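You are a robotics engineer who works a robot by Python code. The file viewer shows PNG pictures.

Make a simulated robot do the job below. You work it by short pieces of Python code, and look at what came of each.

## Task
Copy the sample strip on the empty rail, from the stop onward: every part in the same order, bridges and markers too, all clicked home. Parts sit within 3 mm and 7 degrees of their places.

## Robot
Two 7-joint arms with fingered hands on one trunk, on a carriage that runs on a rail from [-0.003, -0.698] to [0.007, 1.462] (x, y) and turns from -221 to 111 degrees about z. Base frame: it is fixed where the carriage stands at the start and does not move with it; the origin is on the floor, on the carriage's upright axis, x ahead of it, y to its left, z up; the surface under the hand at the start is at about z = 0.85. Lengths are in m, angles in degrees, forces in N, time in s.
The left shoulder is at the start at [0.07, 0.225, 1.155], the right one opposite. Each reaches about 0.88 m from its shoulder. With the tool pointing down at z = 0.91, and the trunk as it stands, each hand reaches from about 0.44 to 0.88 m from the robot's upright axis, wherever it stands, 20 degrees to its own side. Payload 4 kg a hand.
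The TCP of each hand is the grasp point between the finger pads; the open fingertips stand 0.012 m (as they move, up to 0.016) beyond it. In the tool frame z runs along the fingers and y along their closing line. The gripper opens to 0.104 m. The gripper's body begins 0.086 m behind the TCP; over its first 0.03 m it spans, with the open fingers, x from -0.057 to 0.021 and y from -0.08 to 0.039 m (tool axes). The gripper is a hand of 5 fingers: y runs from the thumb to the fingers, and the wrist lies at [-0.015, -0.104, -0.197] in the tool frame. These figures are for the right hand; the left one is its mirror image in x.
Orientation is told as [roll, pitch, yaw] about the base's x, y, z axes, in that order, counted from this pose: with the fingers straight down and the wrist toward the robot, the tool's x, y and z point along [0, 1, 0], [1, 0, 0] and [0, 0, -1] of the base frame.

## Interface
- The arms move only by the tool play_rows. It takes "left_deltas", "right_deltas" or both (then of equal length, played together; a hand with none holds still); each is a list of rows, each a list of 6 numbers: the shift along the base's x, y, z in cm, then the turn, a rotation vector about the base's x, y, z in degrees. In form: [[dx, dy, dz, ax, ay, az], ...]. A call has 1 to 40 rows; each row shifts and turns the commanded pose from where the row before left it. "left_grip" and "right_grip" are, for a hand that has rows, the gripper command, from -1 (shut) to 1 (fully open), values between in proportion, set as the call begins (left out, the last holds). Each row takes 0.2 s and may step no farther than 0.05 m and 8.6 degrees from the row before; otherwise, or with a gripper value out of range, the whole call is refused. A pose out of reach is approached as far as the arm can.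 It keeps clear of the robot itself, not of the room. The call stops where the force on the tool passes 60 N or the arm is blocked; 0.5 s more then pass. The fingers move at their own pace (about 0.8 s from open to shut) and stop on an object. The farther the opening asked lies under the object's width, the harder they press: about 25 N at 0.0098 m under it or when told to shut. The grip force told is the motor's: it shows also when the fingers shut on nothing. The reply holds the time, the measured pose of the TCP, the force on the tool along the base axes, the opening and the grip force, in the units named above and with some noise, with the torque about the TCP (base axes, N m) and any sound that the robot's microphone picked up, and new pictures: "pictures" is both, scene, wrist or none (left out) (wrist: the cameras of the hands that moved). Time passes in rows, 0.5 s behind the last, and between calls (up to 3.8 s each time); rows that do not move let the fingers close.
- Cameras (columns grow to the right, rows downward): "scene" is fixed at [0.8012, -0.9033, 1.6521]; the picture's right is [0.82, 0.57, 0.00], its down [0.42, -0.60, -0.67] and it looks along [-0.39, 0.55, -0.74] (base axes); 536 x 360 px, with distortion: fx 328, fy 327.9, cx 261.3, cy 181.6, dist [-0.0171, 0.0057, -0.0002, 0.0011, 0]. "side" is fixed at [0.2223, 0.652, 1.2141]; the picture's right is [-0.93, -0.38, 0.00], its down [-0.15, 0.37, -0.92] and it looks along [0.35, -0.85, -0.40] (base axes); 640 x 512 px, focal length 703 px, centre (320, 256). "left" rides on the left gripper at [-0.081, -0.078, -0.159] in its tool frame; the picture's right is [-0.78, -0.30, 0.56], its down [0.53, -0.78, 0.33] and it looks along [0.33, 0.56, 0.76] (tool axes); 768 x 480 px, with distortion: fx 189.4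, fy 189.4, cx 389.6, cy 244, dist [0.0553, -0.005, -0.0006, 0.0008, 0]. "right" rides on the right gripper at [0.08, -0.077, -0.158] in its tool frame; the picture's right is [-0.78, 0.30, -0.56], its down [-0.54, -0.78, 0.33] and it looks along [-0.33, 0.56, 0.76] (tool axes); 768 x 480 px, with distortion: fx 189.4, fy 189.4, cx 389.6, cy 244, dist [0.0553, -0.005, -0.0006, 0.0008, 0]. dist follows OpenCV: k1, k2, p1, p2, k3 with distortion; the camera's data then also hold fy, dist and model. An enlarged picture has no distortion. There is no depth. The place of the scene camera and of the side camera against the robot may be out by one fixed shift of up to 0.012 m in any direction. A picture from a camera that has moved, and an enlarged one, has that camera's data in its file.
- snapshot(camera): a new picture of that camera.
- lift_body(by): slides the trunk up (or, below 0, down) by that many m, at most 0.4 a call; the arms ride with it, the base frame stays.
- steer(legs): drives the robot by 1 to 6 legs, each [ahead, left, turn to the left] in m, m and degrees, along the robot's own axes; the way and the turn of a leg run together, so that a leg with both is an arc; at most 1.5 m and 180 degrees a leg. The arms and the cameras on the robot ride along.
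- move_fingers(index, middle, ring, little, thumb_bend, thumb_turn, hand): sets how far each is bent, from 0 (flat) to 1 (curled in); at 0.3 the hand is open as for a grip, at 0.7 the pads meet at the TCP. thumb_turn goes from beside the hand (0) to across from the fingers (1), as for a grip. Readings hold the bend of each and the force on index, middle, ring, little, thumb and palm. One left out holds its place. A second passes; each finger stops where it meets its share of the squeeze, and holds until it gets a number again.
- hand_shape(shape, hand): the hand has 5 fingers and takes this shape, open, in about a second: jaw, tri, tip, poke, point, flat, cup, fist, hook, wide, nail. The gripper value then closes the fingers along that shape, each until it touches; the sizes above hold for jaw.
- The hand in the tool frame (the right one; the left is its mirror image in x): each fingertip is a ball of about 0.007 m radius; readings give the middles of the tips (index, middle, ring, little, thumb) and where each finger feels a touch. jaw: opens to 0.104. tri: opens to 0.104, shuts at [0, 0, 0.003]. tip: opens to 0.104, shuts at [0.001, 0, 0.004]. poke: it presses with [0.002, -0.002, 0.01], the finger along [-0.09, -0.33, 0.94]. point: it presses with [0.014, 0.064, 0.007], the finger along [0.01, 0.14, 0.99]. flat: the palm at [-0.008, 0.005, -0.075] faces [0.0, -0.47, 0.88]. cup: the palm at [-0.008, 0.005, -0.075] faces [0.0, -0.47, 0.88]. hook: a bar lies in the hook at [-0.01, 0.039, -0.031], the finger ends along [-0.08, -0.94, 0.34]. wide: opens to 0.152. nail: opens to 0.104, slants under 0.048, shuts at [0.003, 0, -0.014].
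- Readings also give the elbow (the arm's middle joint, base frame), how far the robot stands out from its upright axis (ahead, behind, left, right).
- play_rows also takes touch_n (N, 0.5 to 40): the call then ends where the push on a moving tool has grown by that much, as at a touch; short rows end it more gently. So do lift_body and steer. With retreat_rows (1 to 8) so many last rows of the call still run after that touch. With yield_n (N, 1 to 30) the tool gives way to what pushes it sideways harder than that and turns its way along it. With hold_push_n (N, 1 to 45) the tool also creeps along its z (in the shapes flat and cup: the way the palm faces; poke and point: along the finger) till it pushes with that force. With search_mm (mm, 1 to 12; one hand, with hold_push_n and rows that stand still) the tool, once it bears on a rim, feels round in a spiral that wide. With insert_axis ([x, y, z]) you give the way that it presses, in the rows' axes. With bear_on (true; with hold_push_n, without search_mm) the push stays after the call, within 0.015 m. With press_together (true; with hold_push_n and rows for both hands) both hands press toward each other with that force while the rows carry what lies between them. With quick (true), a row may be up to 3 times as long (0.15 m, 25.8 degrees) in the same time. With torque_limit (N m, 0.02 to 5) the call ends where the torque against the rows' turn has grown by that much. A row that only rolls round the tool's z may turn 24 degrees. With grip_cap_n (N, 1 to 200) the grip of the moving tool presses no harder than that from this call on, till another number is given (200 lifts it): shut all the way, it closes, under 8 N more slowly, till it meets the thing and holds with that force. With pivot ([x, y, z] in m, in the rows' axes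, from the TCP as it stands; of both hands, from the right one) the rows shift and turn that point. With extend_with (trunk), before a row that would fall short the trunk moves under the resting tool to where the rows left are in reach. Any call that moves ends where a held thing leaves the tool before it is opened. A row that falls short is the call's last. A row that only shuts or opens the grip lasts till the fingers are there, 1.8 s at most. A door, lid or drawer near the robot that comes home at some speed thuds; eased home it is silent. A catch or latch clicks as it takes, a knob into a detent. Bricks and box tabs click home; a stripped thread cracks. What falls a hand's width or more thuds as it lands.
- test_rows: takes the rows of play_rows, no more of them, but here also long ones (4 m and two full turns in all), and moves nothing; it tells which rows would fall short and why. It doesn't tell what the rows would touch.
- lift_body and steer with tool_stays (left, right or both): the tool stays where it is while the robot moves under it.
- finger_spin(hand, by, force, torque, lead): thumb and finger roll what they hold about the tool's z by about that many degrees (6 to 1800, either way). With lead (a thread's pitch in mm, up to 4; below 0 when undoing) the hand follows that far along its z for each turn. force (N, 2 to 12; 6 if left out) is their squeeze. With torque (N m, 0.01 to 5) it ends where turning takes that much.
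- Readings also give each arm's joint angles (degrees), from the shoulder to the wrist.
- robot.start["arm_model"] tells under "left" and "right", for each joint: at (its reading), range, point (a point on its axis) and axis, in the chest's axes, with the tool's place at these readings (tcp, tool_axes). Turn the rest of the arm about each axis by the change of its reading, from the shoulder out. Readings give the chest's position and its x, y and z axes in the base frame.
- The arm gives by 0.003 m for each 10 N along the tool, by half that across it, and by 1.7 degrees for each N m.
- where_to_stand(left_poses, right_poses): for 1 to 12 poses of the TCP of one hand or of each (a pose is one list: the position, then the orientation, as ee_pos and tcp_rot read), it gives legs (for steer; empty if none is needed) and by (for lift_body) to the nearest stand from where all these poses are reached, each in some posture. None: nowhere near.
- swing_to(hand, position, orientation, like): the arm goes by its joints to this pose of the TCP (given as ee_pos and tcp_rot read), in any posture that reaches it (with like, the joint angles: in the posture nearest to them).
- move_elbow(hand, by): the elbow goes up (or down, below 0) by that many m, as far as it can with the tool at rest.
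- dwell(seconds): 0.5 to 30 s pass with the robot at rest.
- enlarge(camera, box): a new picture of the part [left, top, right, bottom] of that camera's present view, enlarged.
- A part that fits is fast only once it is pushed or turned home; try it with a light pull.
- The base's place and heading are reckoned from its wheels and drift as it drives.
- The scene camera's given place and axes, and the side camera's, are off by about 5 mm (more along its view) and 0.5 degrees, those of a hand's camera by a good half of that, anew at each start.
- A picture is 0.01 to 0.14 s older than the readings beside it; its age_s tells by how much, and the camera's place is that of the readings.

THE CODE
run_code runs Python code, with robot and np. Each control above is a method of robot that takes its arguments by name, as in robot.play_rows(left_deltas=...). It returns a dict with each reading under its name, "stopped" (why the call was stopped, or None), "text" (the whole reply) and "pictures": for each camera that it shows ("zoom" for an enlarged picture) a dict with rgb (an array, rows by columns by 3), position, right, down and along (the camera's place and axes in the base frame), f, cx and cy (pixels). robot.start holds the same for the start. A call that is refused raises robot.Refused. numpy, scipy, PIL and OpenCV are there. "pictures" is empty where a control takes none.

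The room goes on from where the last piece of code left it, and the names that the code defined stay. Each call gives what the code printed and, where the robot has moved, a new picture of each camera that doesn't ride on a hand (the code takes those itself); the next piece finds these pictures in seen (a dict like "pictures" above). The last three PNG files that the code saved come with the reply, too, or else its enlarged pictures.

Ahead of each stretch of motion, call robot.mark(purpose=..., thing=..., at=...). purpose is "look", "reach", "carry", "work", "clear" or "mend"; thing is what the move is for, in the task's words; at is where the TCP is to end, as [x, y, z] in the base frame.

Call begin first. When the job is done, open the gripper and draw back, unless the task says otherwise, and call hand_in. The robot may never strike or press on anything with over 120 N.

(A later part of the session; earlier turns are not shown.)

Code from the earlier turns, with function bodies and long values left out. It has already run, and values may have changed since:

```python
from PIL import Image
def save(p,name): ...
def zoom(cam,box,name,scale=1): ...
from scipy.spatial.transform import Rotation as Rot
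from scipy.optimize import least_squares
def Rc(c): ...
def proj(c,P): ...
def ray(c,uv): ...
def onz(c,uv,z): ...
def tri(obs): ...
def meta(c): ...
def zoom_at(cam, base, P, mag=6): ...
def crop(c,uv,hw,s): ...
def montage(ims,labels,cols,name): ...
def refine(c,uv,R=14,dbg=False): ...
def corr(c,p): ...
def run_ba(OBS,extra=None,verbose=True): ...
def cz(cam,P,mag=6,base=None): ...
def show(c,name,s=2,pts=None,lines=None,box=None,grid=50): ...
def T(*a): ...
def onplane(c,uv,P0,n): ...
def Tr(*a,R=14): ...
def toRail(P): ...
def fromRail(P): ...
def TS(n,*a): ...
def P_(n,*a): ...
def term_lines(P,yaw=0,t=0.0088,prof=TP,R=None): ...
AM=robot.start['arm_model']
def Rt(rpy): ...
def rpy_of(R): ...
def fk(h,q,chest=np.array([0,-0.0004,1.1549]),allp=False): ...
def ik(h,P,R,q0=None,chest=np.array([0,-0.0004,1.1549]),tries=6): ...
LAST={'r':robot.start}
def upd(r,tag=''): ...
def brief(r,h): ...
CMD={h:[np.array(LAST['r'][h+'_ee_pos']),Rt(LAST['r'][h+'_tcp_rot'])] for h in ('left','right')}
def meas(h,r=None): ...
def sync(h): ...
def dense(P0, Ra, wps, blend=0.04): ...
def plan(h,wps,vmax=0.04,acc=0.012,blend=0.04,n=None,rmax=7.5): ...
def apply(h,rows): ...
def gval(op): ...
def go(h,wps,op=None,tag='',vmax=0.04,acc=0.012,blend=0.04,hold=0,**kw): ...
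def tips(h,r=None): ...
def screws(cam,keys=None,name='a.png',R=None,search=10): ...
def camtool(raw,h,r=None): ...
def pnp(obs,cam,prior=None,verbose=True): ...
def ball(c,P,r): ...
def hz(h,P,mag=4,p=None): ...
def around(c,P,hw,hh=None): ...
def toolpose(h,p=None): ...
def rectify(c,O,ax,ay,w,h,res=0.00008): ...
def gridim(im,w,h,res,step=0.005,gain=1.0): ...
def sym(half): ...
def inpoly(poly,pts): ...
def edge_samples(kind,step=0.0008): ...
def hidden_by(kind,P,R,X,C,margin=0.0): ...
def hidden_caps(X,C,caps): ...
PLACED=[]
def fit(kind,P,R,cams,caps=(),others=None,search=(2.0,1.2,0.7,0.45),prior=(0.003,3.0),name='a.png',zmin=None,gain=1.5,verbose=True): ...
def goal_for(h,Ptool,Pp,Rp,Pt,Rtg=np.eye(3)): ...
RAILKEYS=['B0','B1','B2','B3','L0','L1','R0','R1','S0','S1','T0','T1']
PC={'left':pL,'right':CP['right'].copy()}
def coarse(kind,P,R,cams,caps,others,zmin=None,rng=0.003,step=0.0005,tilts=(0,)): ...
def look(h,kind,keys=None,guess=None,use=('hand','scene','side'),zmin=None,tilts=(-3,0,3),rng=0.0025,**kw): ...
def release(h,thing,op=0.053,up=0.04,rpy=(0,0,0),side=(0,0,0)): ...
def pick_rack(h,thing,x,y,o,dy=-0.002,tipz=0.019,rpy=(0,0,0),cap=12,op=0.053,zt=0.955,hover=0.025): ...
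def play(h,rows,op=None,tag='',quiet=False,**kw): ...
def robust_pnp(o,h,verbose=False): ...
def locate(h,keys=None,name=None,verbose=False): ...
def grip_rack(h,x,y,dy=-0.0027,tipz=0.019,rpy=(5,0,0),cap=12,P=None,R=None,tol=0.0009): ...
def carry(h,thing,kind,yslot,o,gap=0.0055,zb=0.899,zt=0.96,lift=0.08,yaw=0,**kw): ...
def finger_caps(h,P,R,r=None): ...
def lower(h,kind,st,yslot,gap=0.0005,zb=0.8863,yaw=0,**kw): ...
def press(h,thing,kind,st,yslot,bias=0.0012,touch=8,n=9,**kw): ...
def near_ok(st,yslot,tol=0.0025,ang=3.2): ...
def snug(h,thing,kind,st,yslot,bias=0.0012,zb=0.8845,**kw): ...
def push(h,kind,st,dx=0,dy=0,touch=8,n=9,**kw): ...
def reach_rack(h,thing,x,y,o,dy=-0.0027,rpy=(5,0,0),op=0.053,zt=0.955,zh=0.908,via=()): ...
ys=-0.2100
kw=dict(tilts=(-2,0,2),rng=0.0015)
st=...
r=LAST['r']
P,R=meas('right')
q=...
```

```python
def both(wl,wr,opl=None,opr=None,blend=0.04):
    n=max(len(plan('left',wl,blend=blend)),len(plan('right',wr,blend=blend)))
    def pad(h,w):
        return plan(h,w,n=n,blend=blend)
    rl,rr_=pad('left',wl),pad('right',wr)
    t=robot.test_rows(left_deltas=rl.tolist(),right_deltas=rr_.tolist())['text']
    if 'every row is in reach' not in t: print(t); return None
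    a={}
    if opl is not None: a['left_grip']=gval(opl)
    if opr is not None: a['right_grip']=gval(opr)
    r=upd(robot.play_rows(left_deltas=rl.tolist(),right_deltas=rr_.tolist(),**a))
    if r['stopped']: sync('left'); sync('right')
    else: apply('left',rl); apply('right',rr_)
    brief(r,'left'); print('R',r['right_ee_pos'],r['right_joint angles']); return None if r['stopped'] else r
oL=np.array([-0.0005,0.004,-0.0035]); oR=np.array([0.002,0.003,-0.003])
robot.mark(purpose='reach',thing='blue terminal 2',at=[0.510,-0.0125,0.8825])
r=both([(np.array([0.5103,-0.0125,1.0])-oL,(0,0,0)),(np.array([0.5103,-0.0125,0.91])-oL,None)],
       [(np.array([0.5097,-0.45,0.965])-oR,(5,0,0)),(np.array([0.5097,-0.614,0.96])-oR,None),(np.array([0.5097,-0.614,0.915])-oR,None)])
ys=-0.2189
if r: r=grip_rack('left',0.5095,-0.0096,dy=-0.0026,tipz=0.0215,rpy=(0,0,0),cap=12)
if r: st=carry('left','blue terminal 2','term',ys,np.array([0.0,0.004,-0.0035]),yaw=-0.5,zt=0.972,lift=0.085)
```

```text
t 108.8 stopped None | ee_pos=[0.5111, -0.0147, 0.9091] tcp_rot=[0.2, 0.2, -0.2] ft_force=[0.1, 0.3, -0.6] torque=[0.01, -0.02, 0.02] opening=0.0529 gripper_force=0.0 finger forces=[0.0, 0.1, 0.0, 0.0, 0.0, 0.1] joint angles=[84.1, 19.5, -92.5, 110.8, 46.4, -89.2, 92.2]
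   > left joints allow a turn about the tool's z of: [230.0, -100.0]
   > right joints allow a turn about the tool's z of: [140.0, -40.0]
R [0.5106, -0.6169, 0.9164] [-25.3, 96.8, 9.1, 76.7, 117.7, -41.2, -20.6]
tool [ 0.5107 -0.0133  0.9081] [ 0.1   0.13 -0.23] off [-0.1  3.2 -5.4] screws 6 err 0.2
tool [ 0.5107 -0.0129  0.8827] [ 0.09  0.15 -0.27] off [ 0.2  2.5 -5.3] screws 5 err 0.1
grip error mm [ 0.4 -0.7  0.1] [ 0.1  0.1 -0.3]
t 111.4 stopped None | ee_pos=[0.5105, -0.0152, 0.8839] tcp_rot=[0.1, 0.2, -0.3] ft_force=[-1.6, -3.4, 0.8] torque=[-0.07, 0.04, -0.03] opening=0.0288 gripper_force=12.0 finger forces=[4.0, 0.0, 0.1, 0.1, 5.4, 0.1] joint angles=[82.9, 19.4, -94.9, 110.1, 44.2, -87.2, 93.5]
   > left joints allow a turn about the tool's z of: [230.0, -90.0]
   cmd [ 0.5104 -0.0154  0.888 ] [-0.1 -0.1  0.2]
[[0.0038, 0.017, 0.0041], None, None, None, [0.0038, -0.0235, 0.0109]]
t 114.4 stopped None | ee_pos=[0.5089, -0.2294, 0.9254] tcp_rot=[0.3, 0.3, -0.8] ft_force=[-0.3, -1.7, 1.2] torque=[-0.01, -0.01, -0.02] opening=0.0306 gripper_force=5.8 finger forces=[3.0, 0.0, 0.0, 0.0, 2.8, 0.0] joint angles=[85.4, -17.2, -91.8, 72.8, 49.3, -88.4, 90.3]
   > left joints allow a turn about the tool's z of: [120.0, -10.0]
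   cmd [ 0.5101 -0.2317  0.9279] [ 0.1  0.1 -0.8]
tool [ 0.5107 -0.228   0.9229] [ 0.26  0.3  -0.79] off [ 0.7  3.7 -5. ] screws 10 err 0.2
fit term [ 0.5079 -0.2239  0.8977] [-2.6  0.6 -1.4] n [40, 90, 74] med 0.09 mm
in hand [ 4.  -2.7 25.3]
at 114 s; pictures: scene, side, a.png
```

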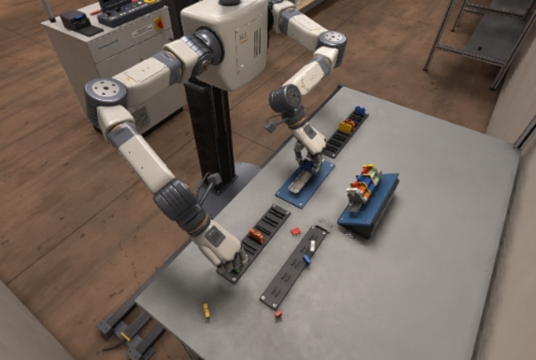

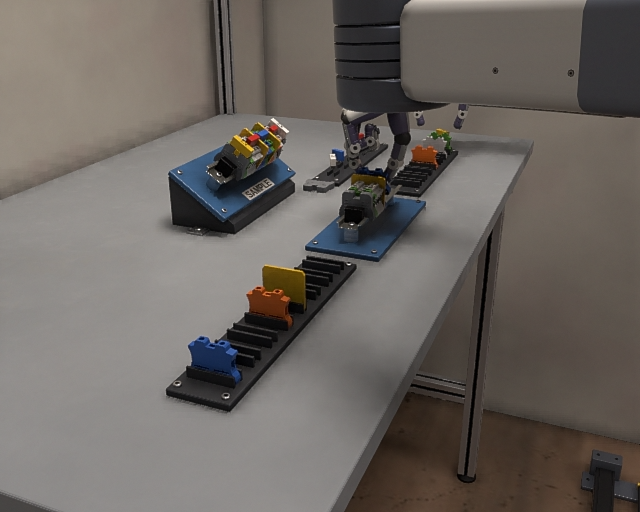

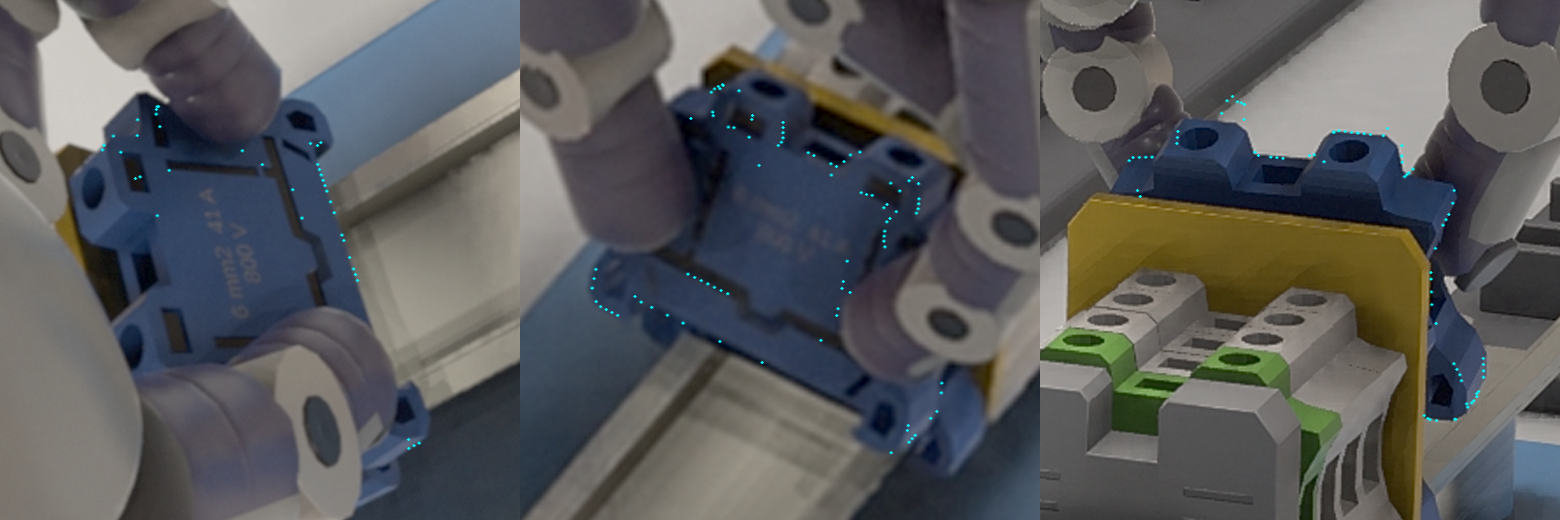

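```python
print(LAST['r']['left_touch'],LAST['r']['left_fingertips'])
P,R,Pp,Rp=look('left','term',RAILKEYS,guess=(np.array([0.509,-0.2215,0.899]),np.eye(3)),tilts=(-8,-12,-16,-20,-24,-28),rng=0.004)
print(Pp,Pp+Rp@[0,0,0.0377]); tp=np.array(LAST['r']['left_fingertips'])@R.T+P; print((tp[[0,4]]-Pp)@Rp)
g1=hz('left',[0.509,-0.22,0.915],6,PC['left']); o=show(g1,None,s=1.6); Image.fromarray((255*(o/255.)**0.6).astype(np.uint8)).save('b.png')
g3=cz('right',[0.509,-0.22,0.91],6,base=robot.snapshot(camera='right')['pictures']['right']); o=show(g3,None,s=1.6); Image.fromarray((255*(o/255.)**0.6).astype(np.uint8)).save('c.png')
```

```text
[[0.0046, 0.0183, 0.0082], None, None, None, [0.0045, -0.0217, 0.0088]] [[-0.0014, 0.0183, 0.0027], [0.0081, -0.0018, -0.058], [0.0245, -0.005, -0.0647], [0.0378, -0.0067, -0.0703], [-0.0006, -0.0214, 0.0022]]
tool [ 0.5107 -0.228   0.9229] [ 0.26  0.3  -0.79] off [ 0.7  3.7 -5. ] screws 10 err 0.2
fit term [ 0.5082 -0.2253  0.8976] [-17.6   1.5  -0.3] n [84, 138, 173] med 0.05 mm
in hand [ 2.6 -2.5 25.4]
[ 0.5082 -0.2253  0.8976] [ 0.5092 -0.2139  0.9335]
[[ 0.0203 -0.011   0.0208]
 [-0.0194 -0.0099  0.0208]]
at 114 s; pictures: a.png, b.png, c.png
```

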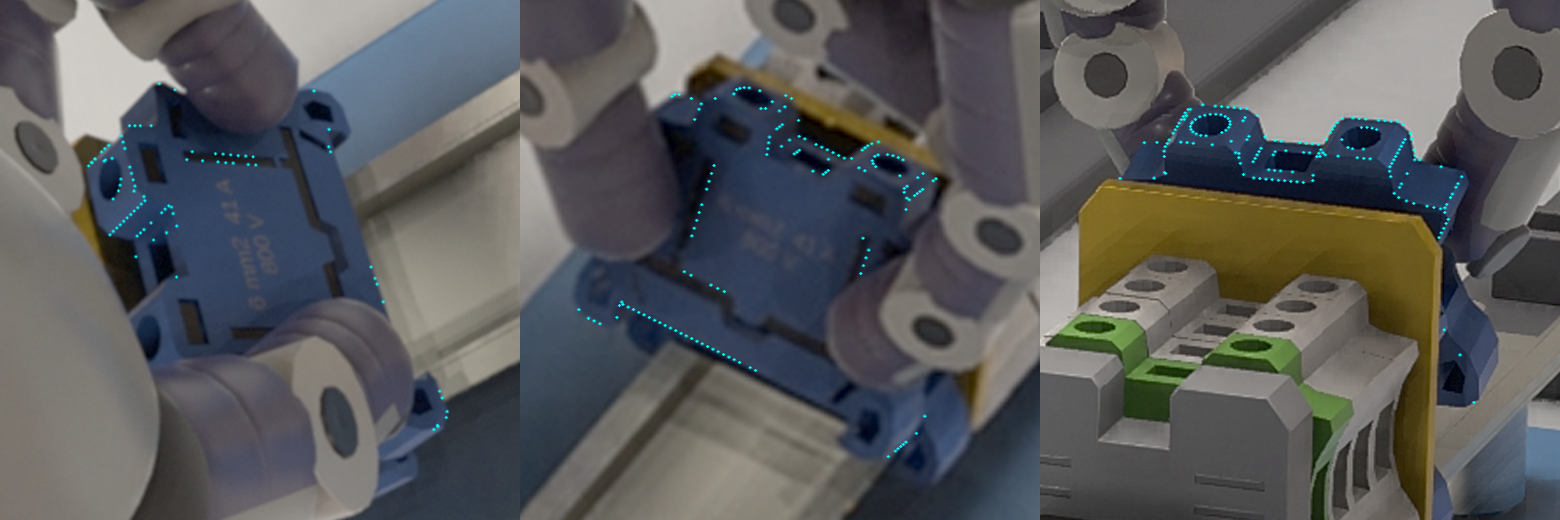

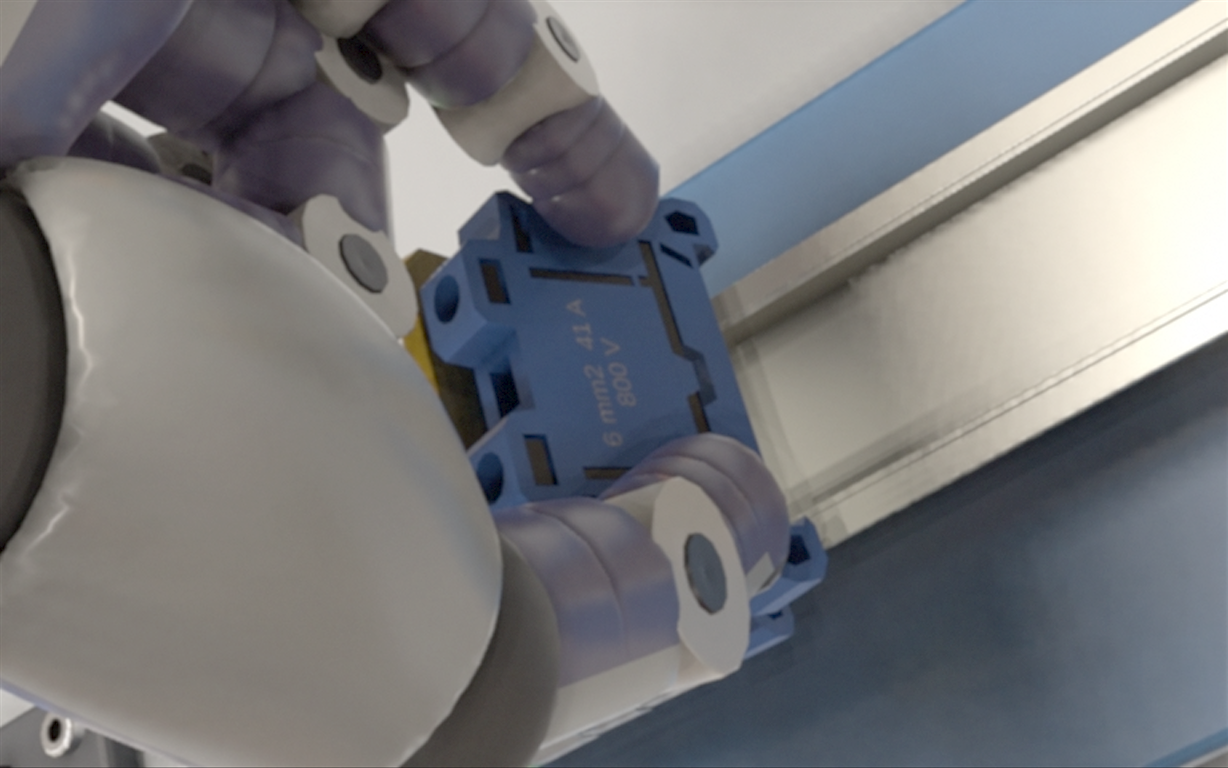

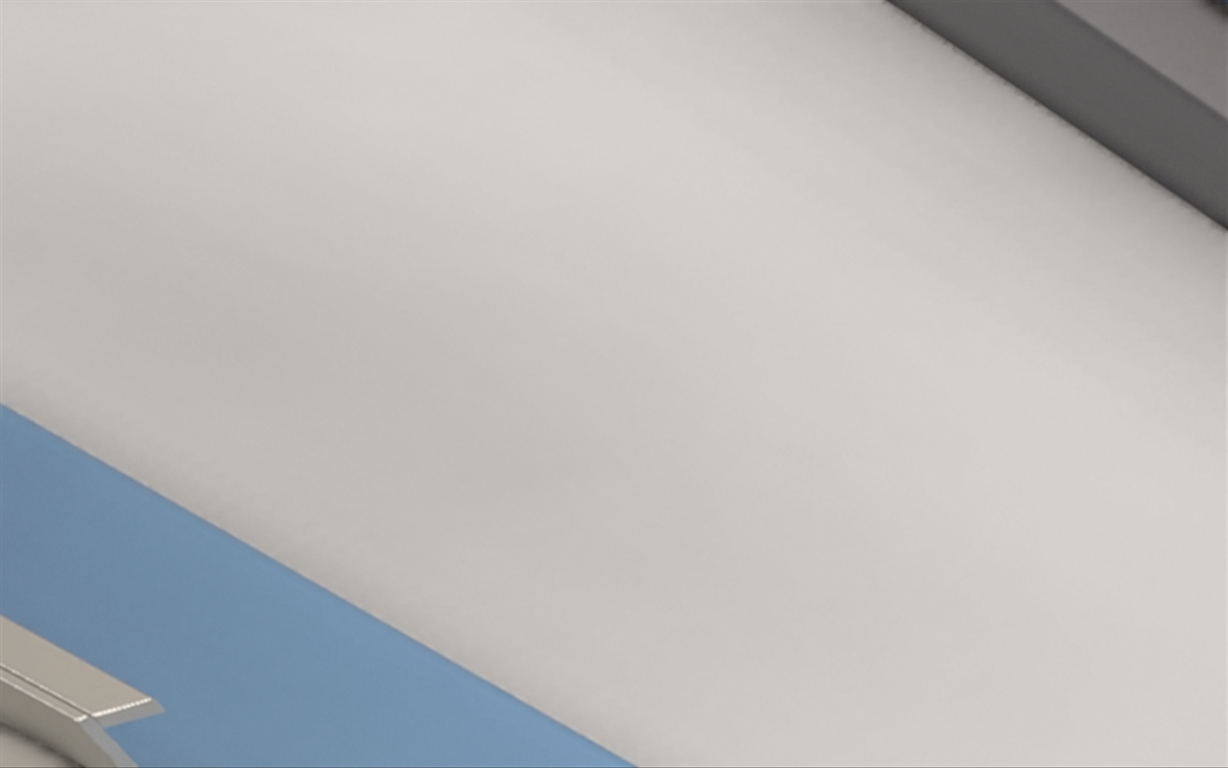

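```python
robot.mark(purpose='mend',thing='blue terminal 2',at=[0.5112,-0.2275,0.907])
r=play('left',[[0.03,0.02,-0.15,0,0,0],[0.03,0.02,-0.2,0,0,0],[0,0.02,-0.2,0,0,0],[0,0,-0.2,0,0,0],[0,0,-0.15,0,0,0]],touch_n=8)
print(r['left_touch'],r['left_fingertips'])
P,R,Pp,Rp=look('left','term',RAILKEYS,guess=(np.array([0.509,-0.2195,0.887]),np.eye(3)),tilts=(0,-4,-8,-12,-16,-20),rng=0.0055)
print(Pp,Pp+Rp@[0,0,0.0377]); tp=np.array(LAST['r']['left_fingertips'])@R.T+P; print((tp[[0,4]]-Pp)@Rp)
```

```text
t 115.9 stopped None | ee_pos=[0.5111, -0.2314, 0.9152] tcp_rot=[0.3, 0.2, -0.8] ft_force=[-0.8, -0.7, -0.7] torque=[0.0, 0.0, -0.01] opening=0.0202 gripper_force=6.8 finger forces=[0.0, 0.2, 0.0, 0.0, 0.5, 0.1] joint angles=[84.5, -17.4, -92.5, 72.2, 48.6, -87.8, 90.5]
   > left joints allow a turn about the tool's z of: [120.0, -10.0]
   cmd [ 0.5107 -0.2311  0.9189] [ 0.1  0.1 -0.8]
[None, None, None, None, [0.0061, -0.0138, -0.0009]] [[-0.0019, 0.0102, 0.0019], [0.0081, -0.0018, -0.058], [0.0245, -0.005, -0.0647], [0.0378, -0.0067, -0.0703], [-0.0009, -0.0135, 0.0007]]
tool [ 0.5115 -0.2284  0.9142] [ 0.26  0.32 -0.74] off [ 0.9  2.7 -4.7] screws 10 err 0.2
fit term [ 0.5115 -0.2172  0.8871] [-4.3  0.1  0.1] n [29, 77, 22] med 0.07 mm
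in hand [11.   0.  27.1]
[ 0.5115 -0.2172  0.8871] [ 0.5116 -0.2144  0.9247]
[[ 0.0101 -0.015   0.0241]
 [-0.0136 -0.0138  0.0255]]
at 117 s; pictures: scene, side, a.png
```

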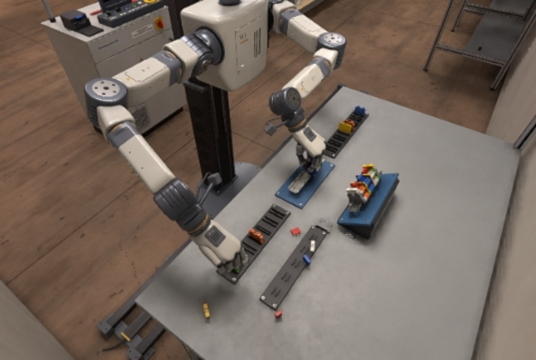

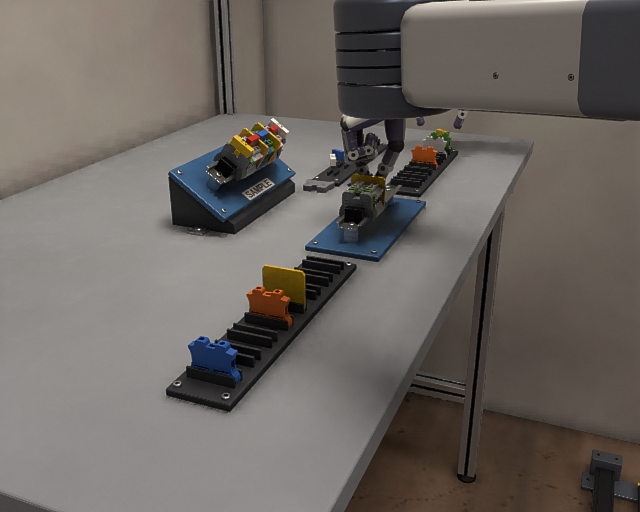

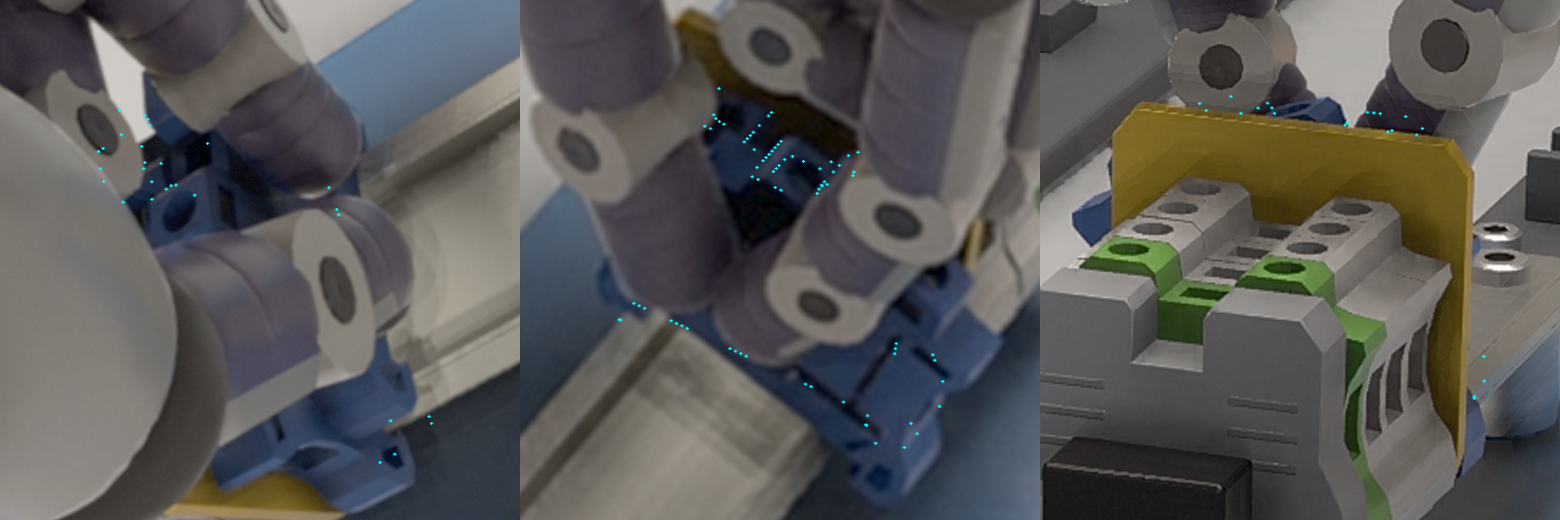

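```python
g1=hz('left',[0.515,-0.22,0.90],6,PC['left']); o=show(g1,None,s=1.6); Image.fromarray((255*(o/255.)**0.55).astype(np.uint8)).save('b.png')
g2=cz('scene',[0.515,-0.22,0.90]); o=show(g2,None,s=7,box=around(g2,[0.518,-0.22,0.90],75)); Image.fromarray((255*(o/255.)**0.55).astype(np.uint8)).save('c.png')
g3=cz('side',[0.515,-0.22,0.90]); o=show(g3,None,s=3,box=around(g3,[0.518,-0.22,0.90],170)); Image.fromarray((255*(o/255.)**0.55).astype(np.uint8)).save('a.png')
```

```text
at 117 s; pictures: b.png, c.png, a.png
```

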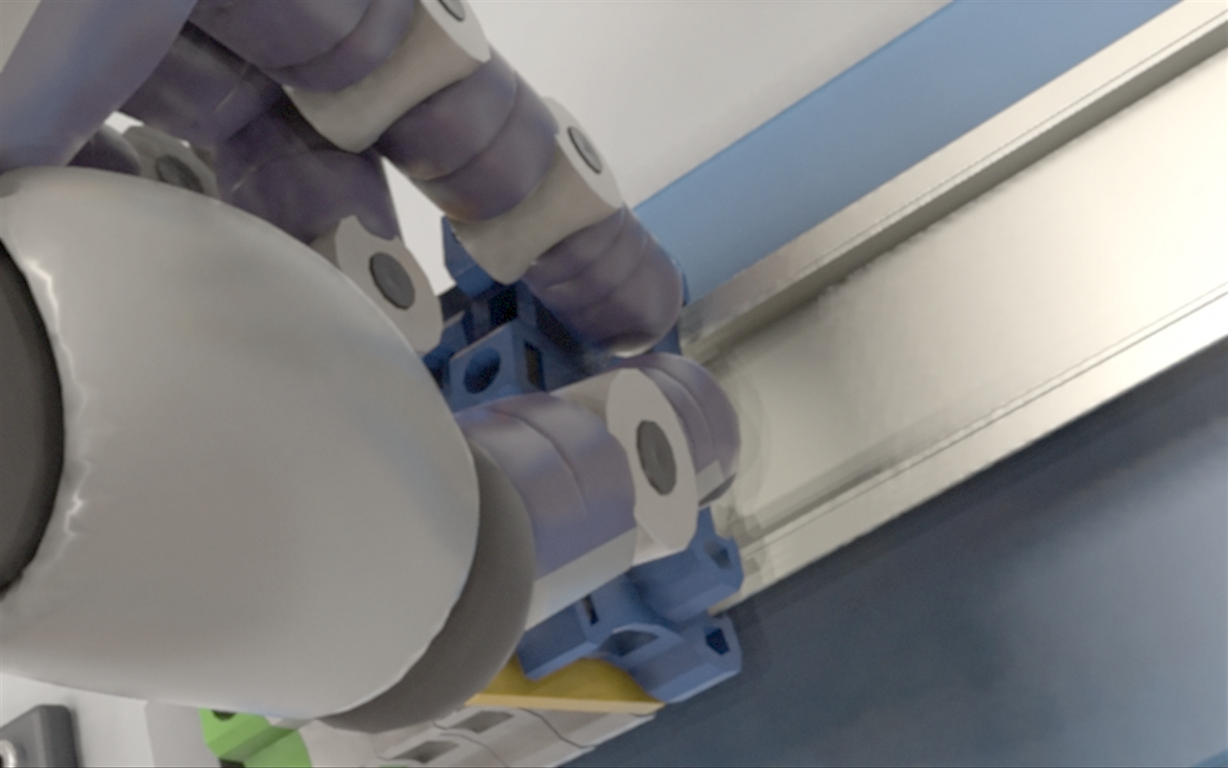

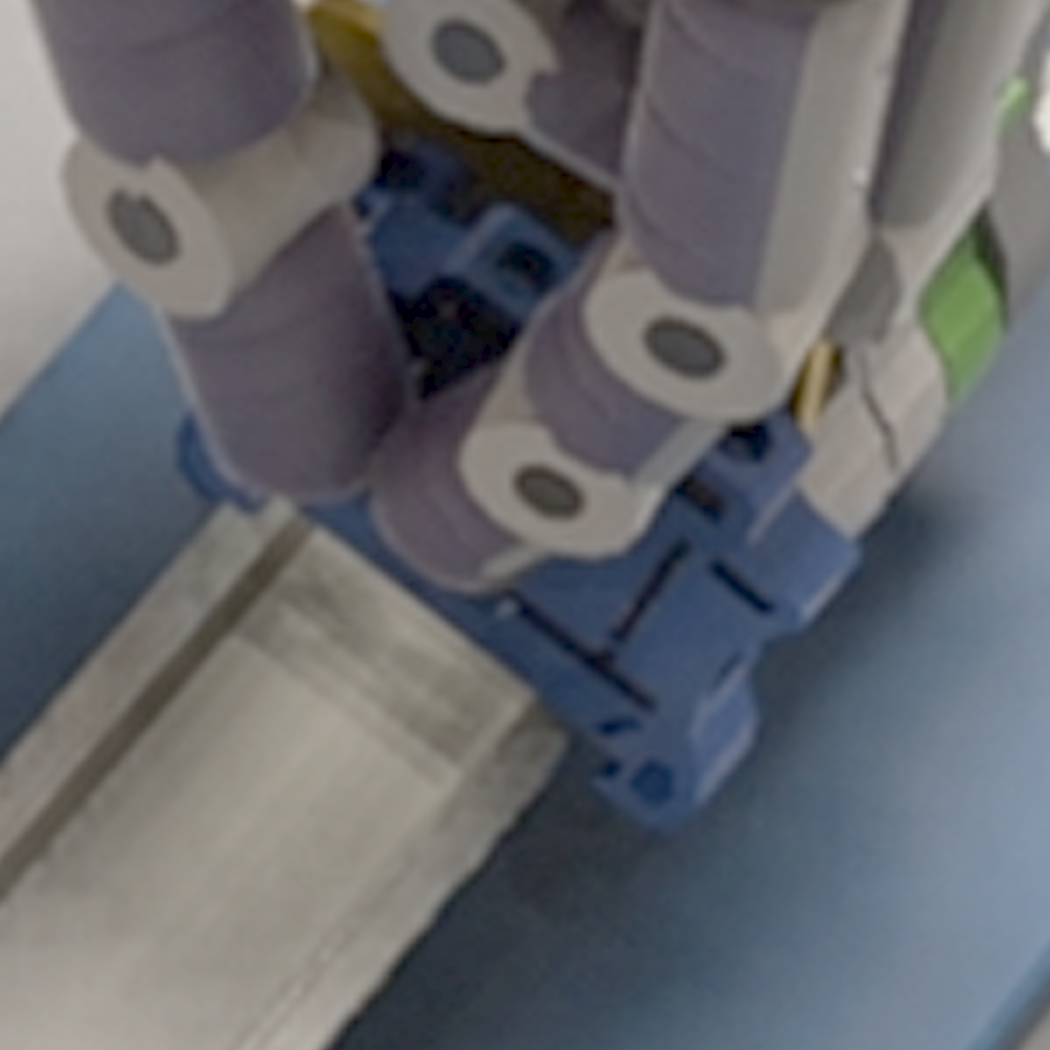

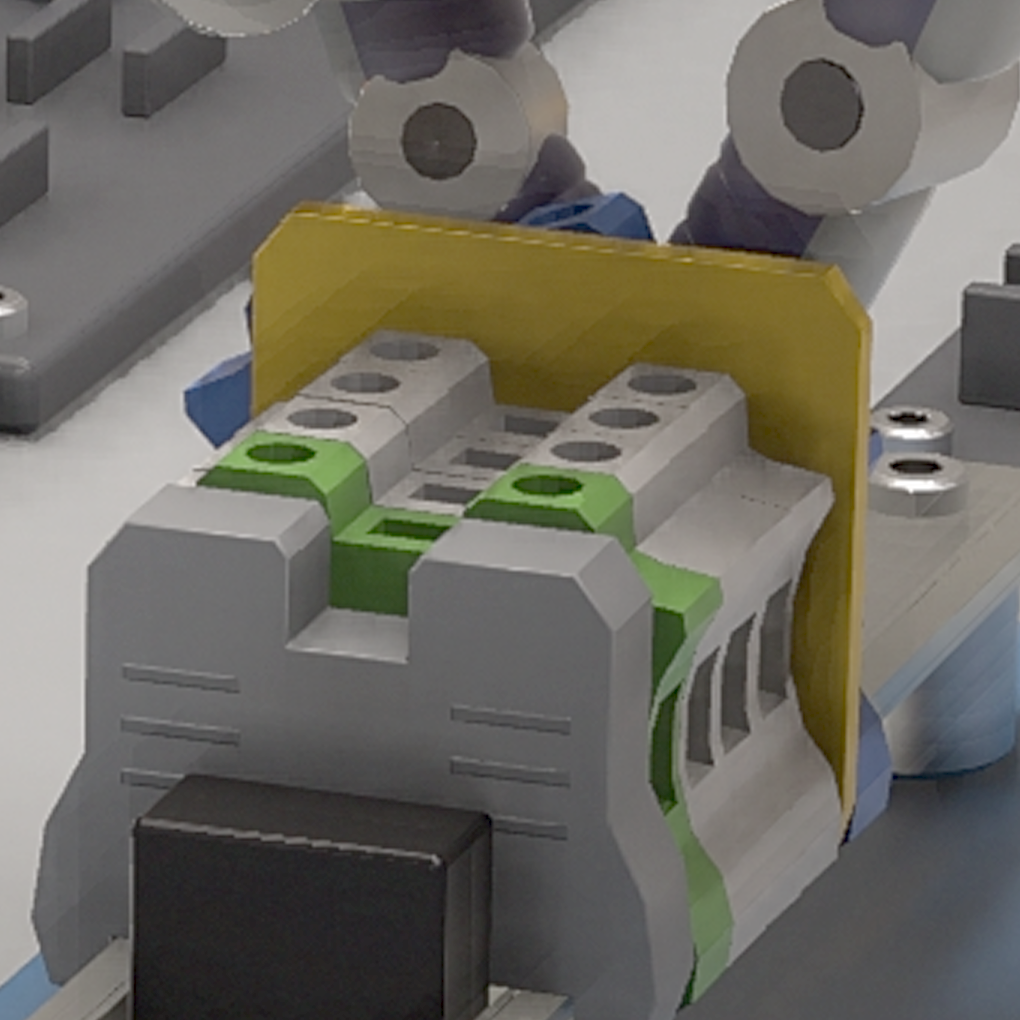

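```python
b2=around(g2,[0.518,-0.22,0.90],75); b3=around(g3,[0.518,-0.22,0.90],170)
H1=tri([(g1,np.array((483,370))/1.6),(g2,np.array((530,262))/7+b2[:2]),(g3,np.array((575,210))/3+b3[:2])]); print('near hole',H1)
H2=onplane(g2,np.array((745,440))/7+b2[:2],H1,[0,1,0]); print('far hole',H2)
pit=np.degrees(np.arctan2(H1[2]-H2[2],H2[0]-H1[0])); print(pit)
Rg=Rot.from_euler('y',pit,degrees=True).as_matrix(); Pg=(H1+H2)/2-Rg@[0,0,0.0377]
P,R,Pp,Rp=look('left','term',RAILKEYS,guess=(Pg,Rg),tilts=(-2,0,2),rng=0.002)
print('feet',Pp+Rp@[-0.021,0,0],Pp+Rp@[0.021,0,0],'waists',Pp+Rp@[-0.0193,0,0.019],Pp+Rp@[0.0193,0,0.019],'com',Pp+Rp@[0,0,0.018])
tp=np.array(LAST['r']['left_fingertips'])@R.T+P; print(tp[[0,4]],(tp[[0,4]]-Pp)@Rp)
```

```text
near hole [ 0.5135 -0.2186  0.9244]
far hole [ 0.5339 -0.2186  0.9173]
19.215184838800347
tool [ 0.5115 -0.2284  0.9142] [ 0.26  0.32 -0.75] off [ 0.9  2.7 -4.7] screws 10 err 0.2
fit term [ 0.5124 -0.2181  0.8852] [ 0.9 18.  -1.6] n [39, 164, 59] med 0.10 mm
in hand [10.2  0.9 29.1]
feet [ 0.4925 -0.2176  0.8916] [ 0.5324 -0.2187  0.8787] waists [ 0.5    -0.2181  0.9092] [ 0.5367 -0.2191  0.8973] com [ 0.518  -0.2186  0.9023]
[[ 0.5217 -0.2304  0.9122]
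 [ 0.498  -0.2291  0.9135]] [[ 0.0008 -0.0116  0.0289]
 [-0.0222 -0.0111  0.0228]]
at 117 s; pictures: a.png
```

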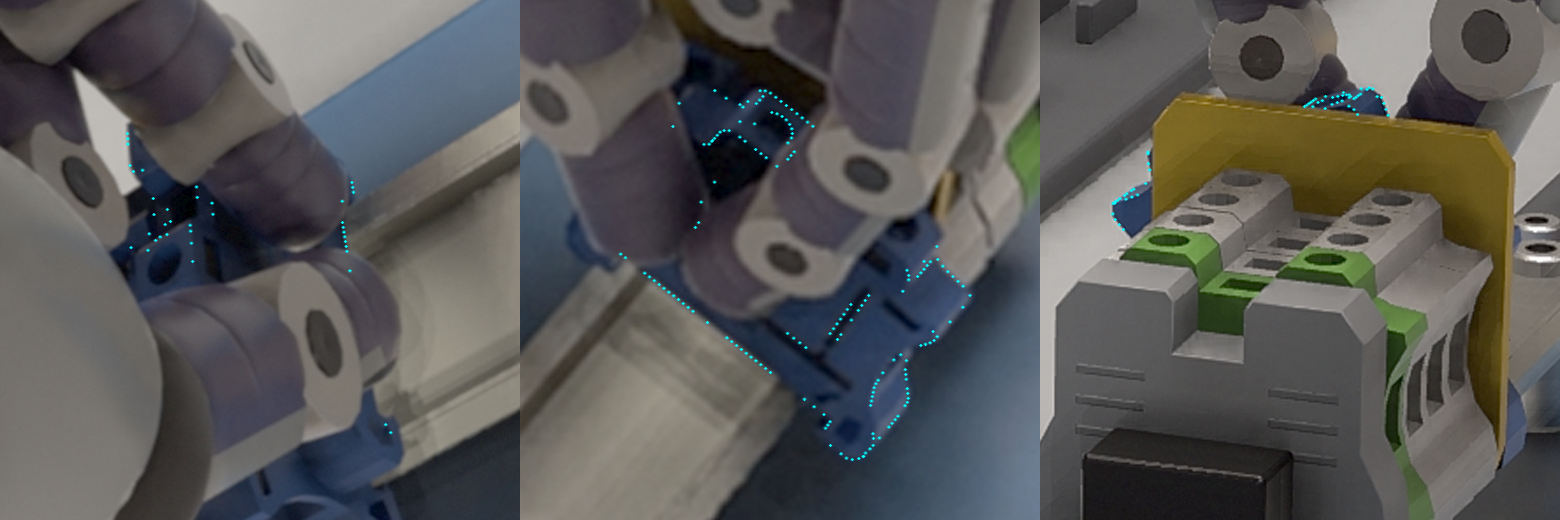

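```python
r=play('left',[[0.05,-0.08,0,0,0,0],[0]*6],op=0.060)
P,R=locate('left',RAILKEYS)
Q=[0.513,-0.22,0.90]
g1=hz('left',Q,6,PC['left']); o=show(g1,None,s=1.4); Image.fromarray((255*(o/255.)**0.6).astype(np.uint8)).save('b.png')
g2=cz('scene',Q); o=show(g2,None,s=5,box=around(g2,Q,85)); Image.fromarray((255*(o/255.)**0.6).astype(np.uint8)).save('c.png')
```

```text
t 117.8 stopped None | ee_pos=[0.5114, -0.2313, 0.9154] tcp_rot=[0.3, 0.2, -0.8] ft_force=[0.3, 0.1, 1.1] torque=[0.0, 0.0, 0.01] opening=0.0601 gripper_force=0.1 finger forces=[0.1, 0.1, 0.0, 0.0, 0.0, 0.0] joint angles=[84.6, -17.4, -92.5, 72.2, 48.6, -87.8, 90.5]
   > left joints allow a turn about the tool's z of: [120.0, -10.0]
   cmd [ 0.5112 -0.2319  0.9189] [ 0.1  0.1 -0.8]
tool [ 0.5118 -0.2283  0.914 ] [ 0.27  0.33 -0.75] off [ 0.6  3.6 -4.9] screws 9 err 0.2
at 118 s; pictures: scene, side, b.png, c.png
```

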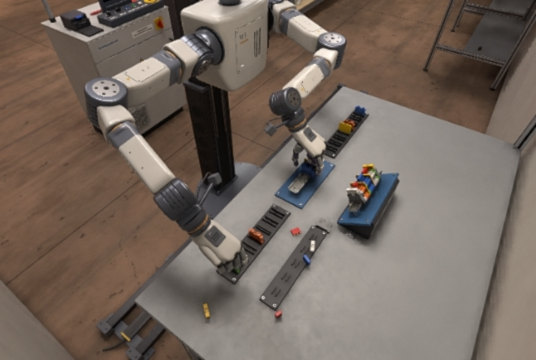

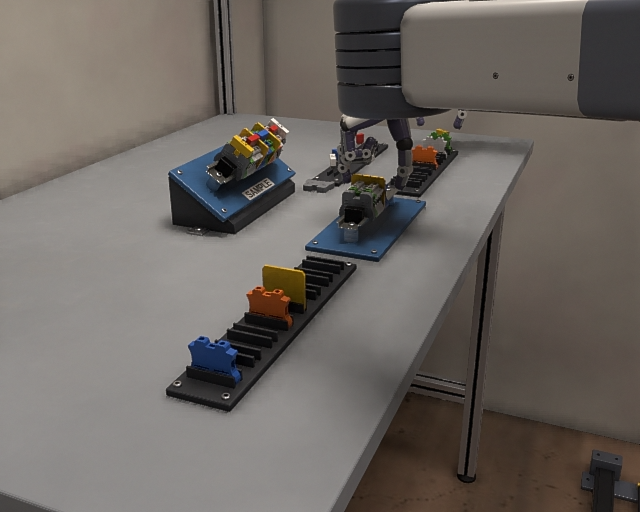

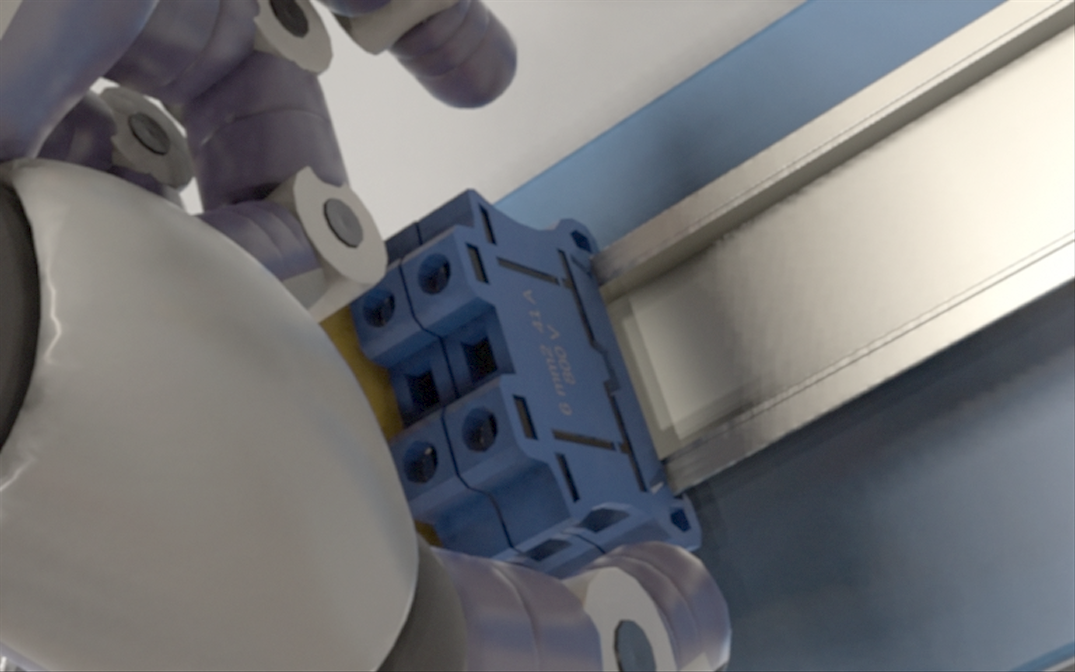

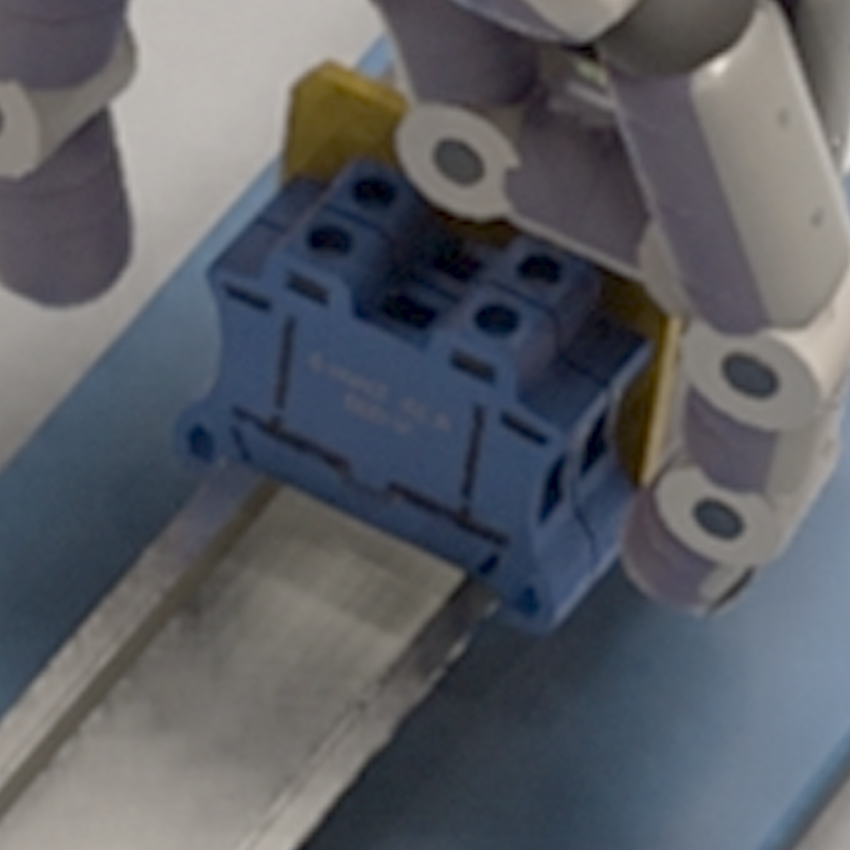

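```python
P,R,Pp,Rp=look('left','term',RAILKEYS,guess=(np.array([0.5091,-0.219,0.881]),np.eye(3)),tilts=(0,),rng=0.0015,use=('hand','scene'))
tgt=np.array([0.5091+0.0008,Pp[1]-0.0018,0.881+0.021+0.0038])
robot.mark(purpose='mend',thing='blue terminal 2',at=tgt.round(4).tolist())
r=go('left',[(CMD['left'][0]+tgt-P,None)],vmax=0.006,acc=0.004,op=0.054)
P,R=locate('left',RAILKEYS); print((P-tgt)*1000)
```

```text
tool [ 0.5118 -0.2283  0.914 ] [ 0.27  0.33 -0.75] off [ 0.6  3.6 -4.9] screws 9 err 0.2
fit term [ 0.5091 -0.2189  0.881 ] [ 0.1 -0.3 -0.8] n [237, 258] med 0.06 mm
in hand [ 9.2 -2.7 33. ]
t 119.3 stopped None | ee_pos=[0.5097, -0.2235, 0.9075] tcp_rot=[0.3, 0.4, -0.7] ft_force=[-0.5, 0.4, -0.3] torque=[-0.01, -0.01, -0.01] opening=0.0532 gripper_force=0.0 finger forces=[0.1, 0.1, 0.0, 0.0, 0.0, 0.0] joint angles=[83.8, -16.0, -93.0, 74.1, 47.9, -87.8, 91.3]
   > left joints allow a turn about the tool's z of: [130.0, -10.0]
   cmd [ 0.5093 -0.2243  0.9107] [ 0.1  0.1 -0.8]
tool [ 0.5103 -0.2208  0.9061] [ 0.29  0.34 -0.74] off [ 1.1  3.5 -4.6] screws 9 err 0.2
[ 0.4228 -0.1116  0.285 ]
at 119 s; pictures: scene, side, a.png
```

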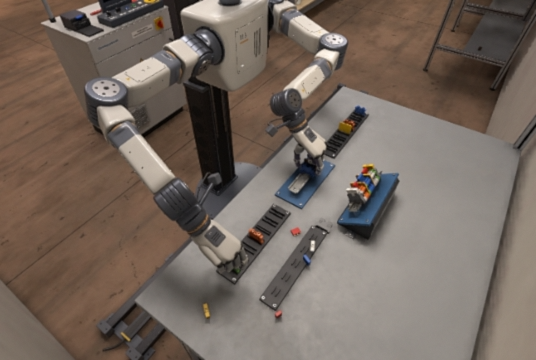

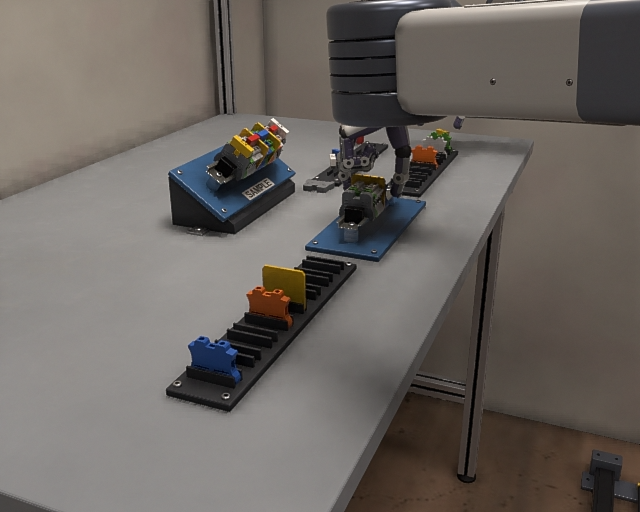

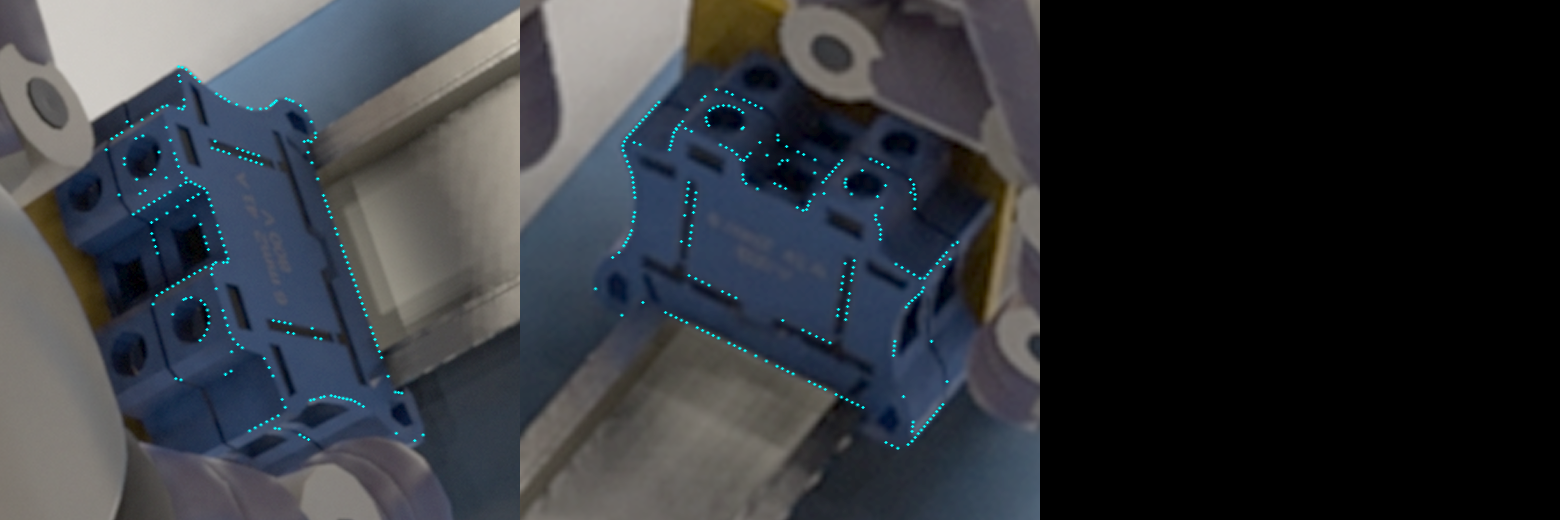

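```python
def grip_ok(h,r,lo=0.0325,f=7):
    t=r.get(h+'_touch'); ff=r[h+'_finger forces']
    ok=r[h+'_opening']>lo and ff[0]>f and ff[4]>f and t and t[0] and t[4] and abs(t[0][0])<0.0025 and abs(t[4][0])<0.0025
    print('grip ok' if ok else 'GRIP BAD',r[h+'_opening'],ff,t); return ok
r=play('left',np.zeros((1,6)),op=0,grip_cap_n=11)
kw=dict(tilts=(-2,0,2),rng=0.0015)
st=look('left','term',RAILKEYS,guess=(Pp,Rp),use=('hand','scene'),**kw)
if grip_ok('left',r) and abs(st[2][1]-ys)<0.0006 and near_ok(st,ys):
    robot.mark(purpose='work',thing='blue terminal 2',at=[0.510,-0.2208,0.905])
    snap,st=push('left','term',st,n=5,use=('hand','scene'),**kw)
```

```text
t 120.8 stopped None | ee_pos=[0.5096, -0.2237, 0.9076] tcp_rot=[0.4, 0.3, -0.7] ft_force=[-0.8, 1.3, 0.2] torque=[0.02, -0.02, -0.02] opening=0.0347 gripper_force=11.1 finger forces=[10.1, 0.0, 0.1, 0.0, 10.0, 0.1] joint angles=[83.8, -16.0, -93.0, 74.1, 47.9, -87.8, 91.3]
   > left joints allow a turn about the tool's z of: [130.0, -10.0]
   cmd [ 0.5093 -0.2243  0.9107] [ 0.1  0.1 -0.8]
tool [ 0.5102 -0.221   0.9062] [ 0.28  0.32 -0.76] off [ 1.   3.3 -4.5] screws 10 err 0.1
fit term [ 0.509  -0.2191  0.8813] [-0.7 -0.  -0.4] n [188, 201] med 0.04 mm
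in hand [ 1.7 -1.1 24.9]
grip ok 0.0347 [10.1, 0.0, 0.1, 0.0, 10.0, 0.1] [[-0.001, 0.0186, 0.0044], None, None, None, [0.0007, -0.0211, 0.0034]]
t 122.5 stopped stopped in row 6 (left hand): the force on the tool changed by as much as was asked; the commanded pose now lies on the row's line, as far along as the tool got | ee_pos=[0.5098, -0.2238, 0.907] tcp_rot=[0.4, 0.3, -0.7] ft_force=[1.5, -0.4, 1.4] torque=[0.02, 0.03, -0.01] opening=0.0352 gripper_force=11.1 finger forces=[11.0, 0.0, 0.0, 0.1, 10.3, 0.0] joint angles=[83.6, -16.1, -92.9, 74.0, 47.6, -87.8, 91.2]
   > left joints allow a turn about the tool's z of: [120.0, -10.0]
   > heard: snap
   > stopped in row 6 (left hand): the force on the tool changed by as much as was asked; the commanded pose now lies on the row's line, as far along as the tool got
   cmd [ 0.5093 -0.2243  0.9101] [ 0.1  0.1 -0.8]
tool [ 0.5105 -0.221   0.9056] [ 0.26  0.28 -0.73] off [ 1.2  3.3 -4.5] screws 10 err 0.2
fit term [ 0.5094 -0.2187  0.8811] [-0.  -0.4 -0.3] n [202, 208] med 0.05 mm
in hand [ 2.2 -1.  24.5]
SNAP
at 123 s; pictures: scene, side, a.png
```

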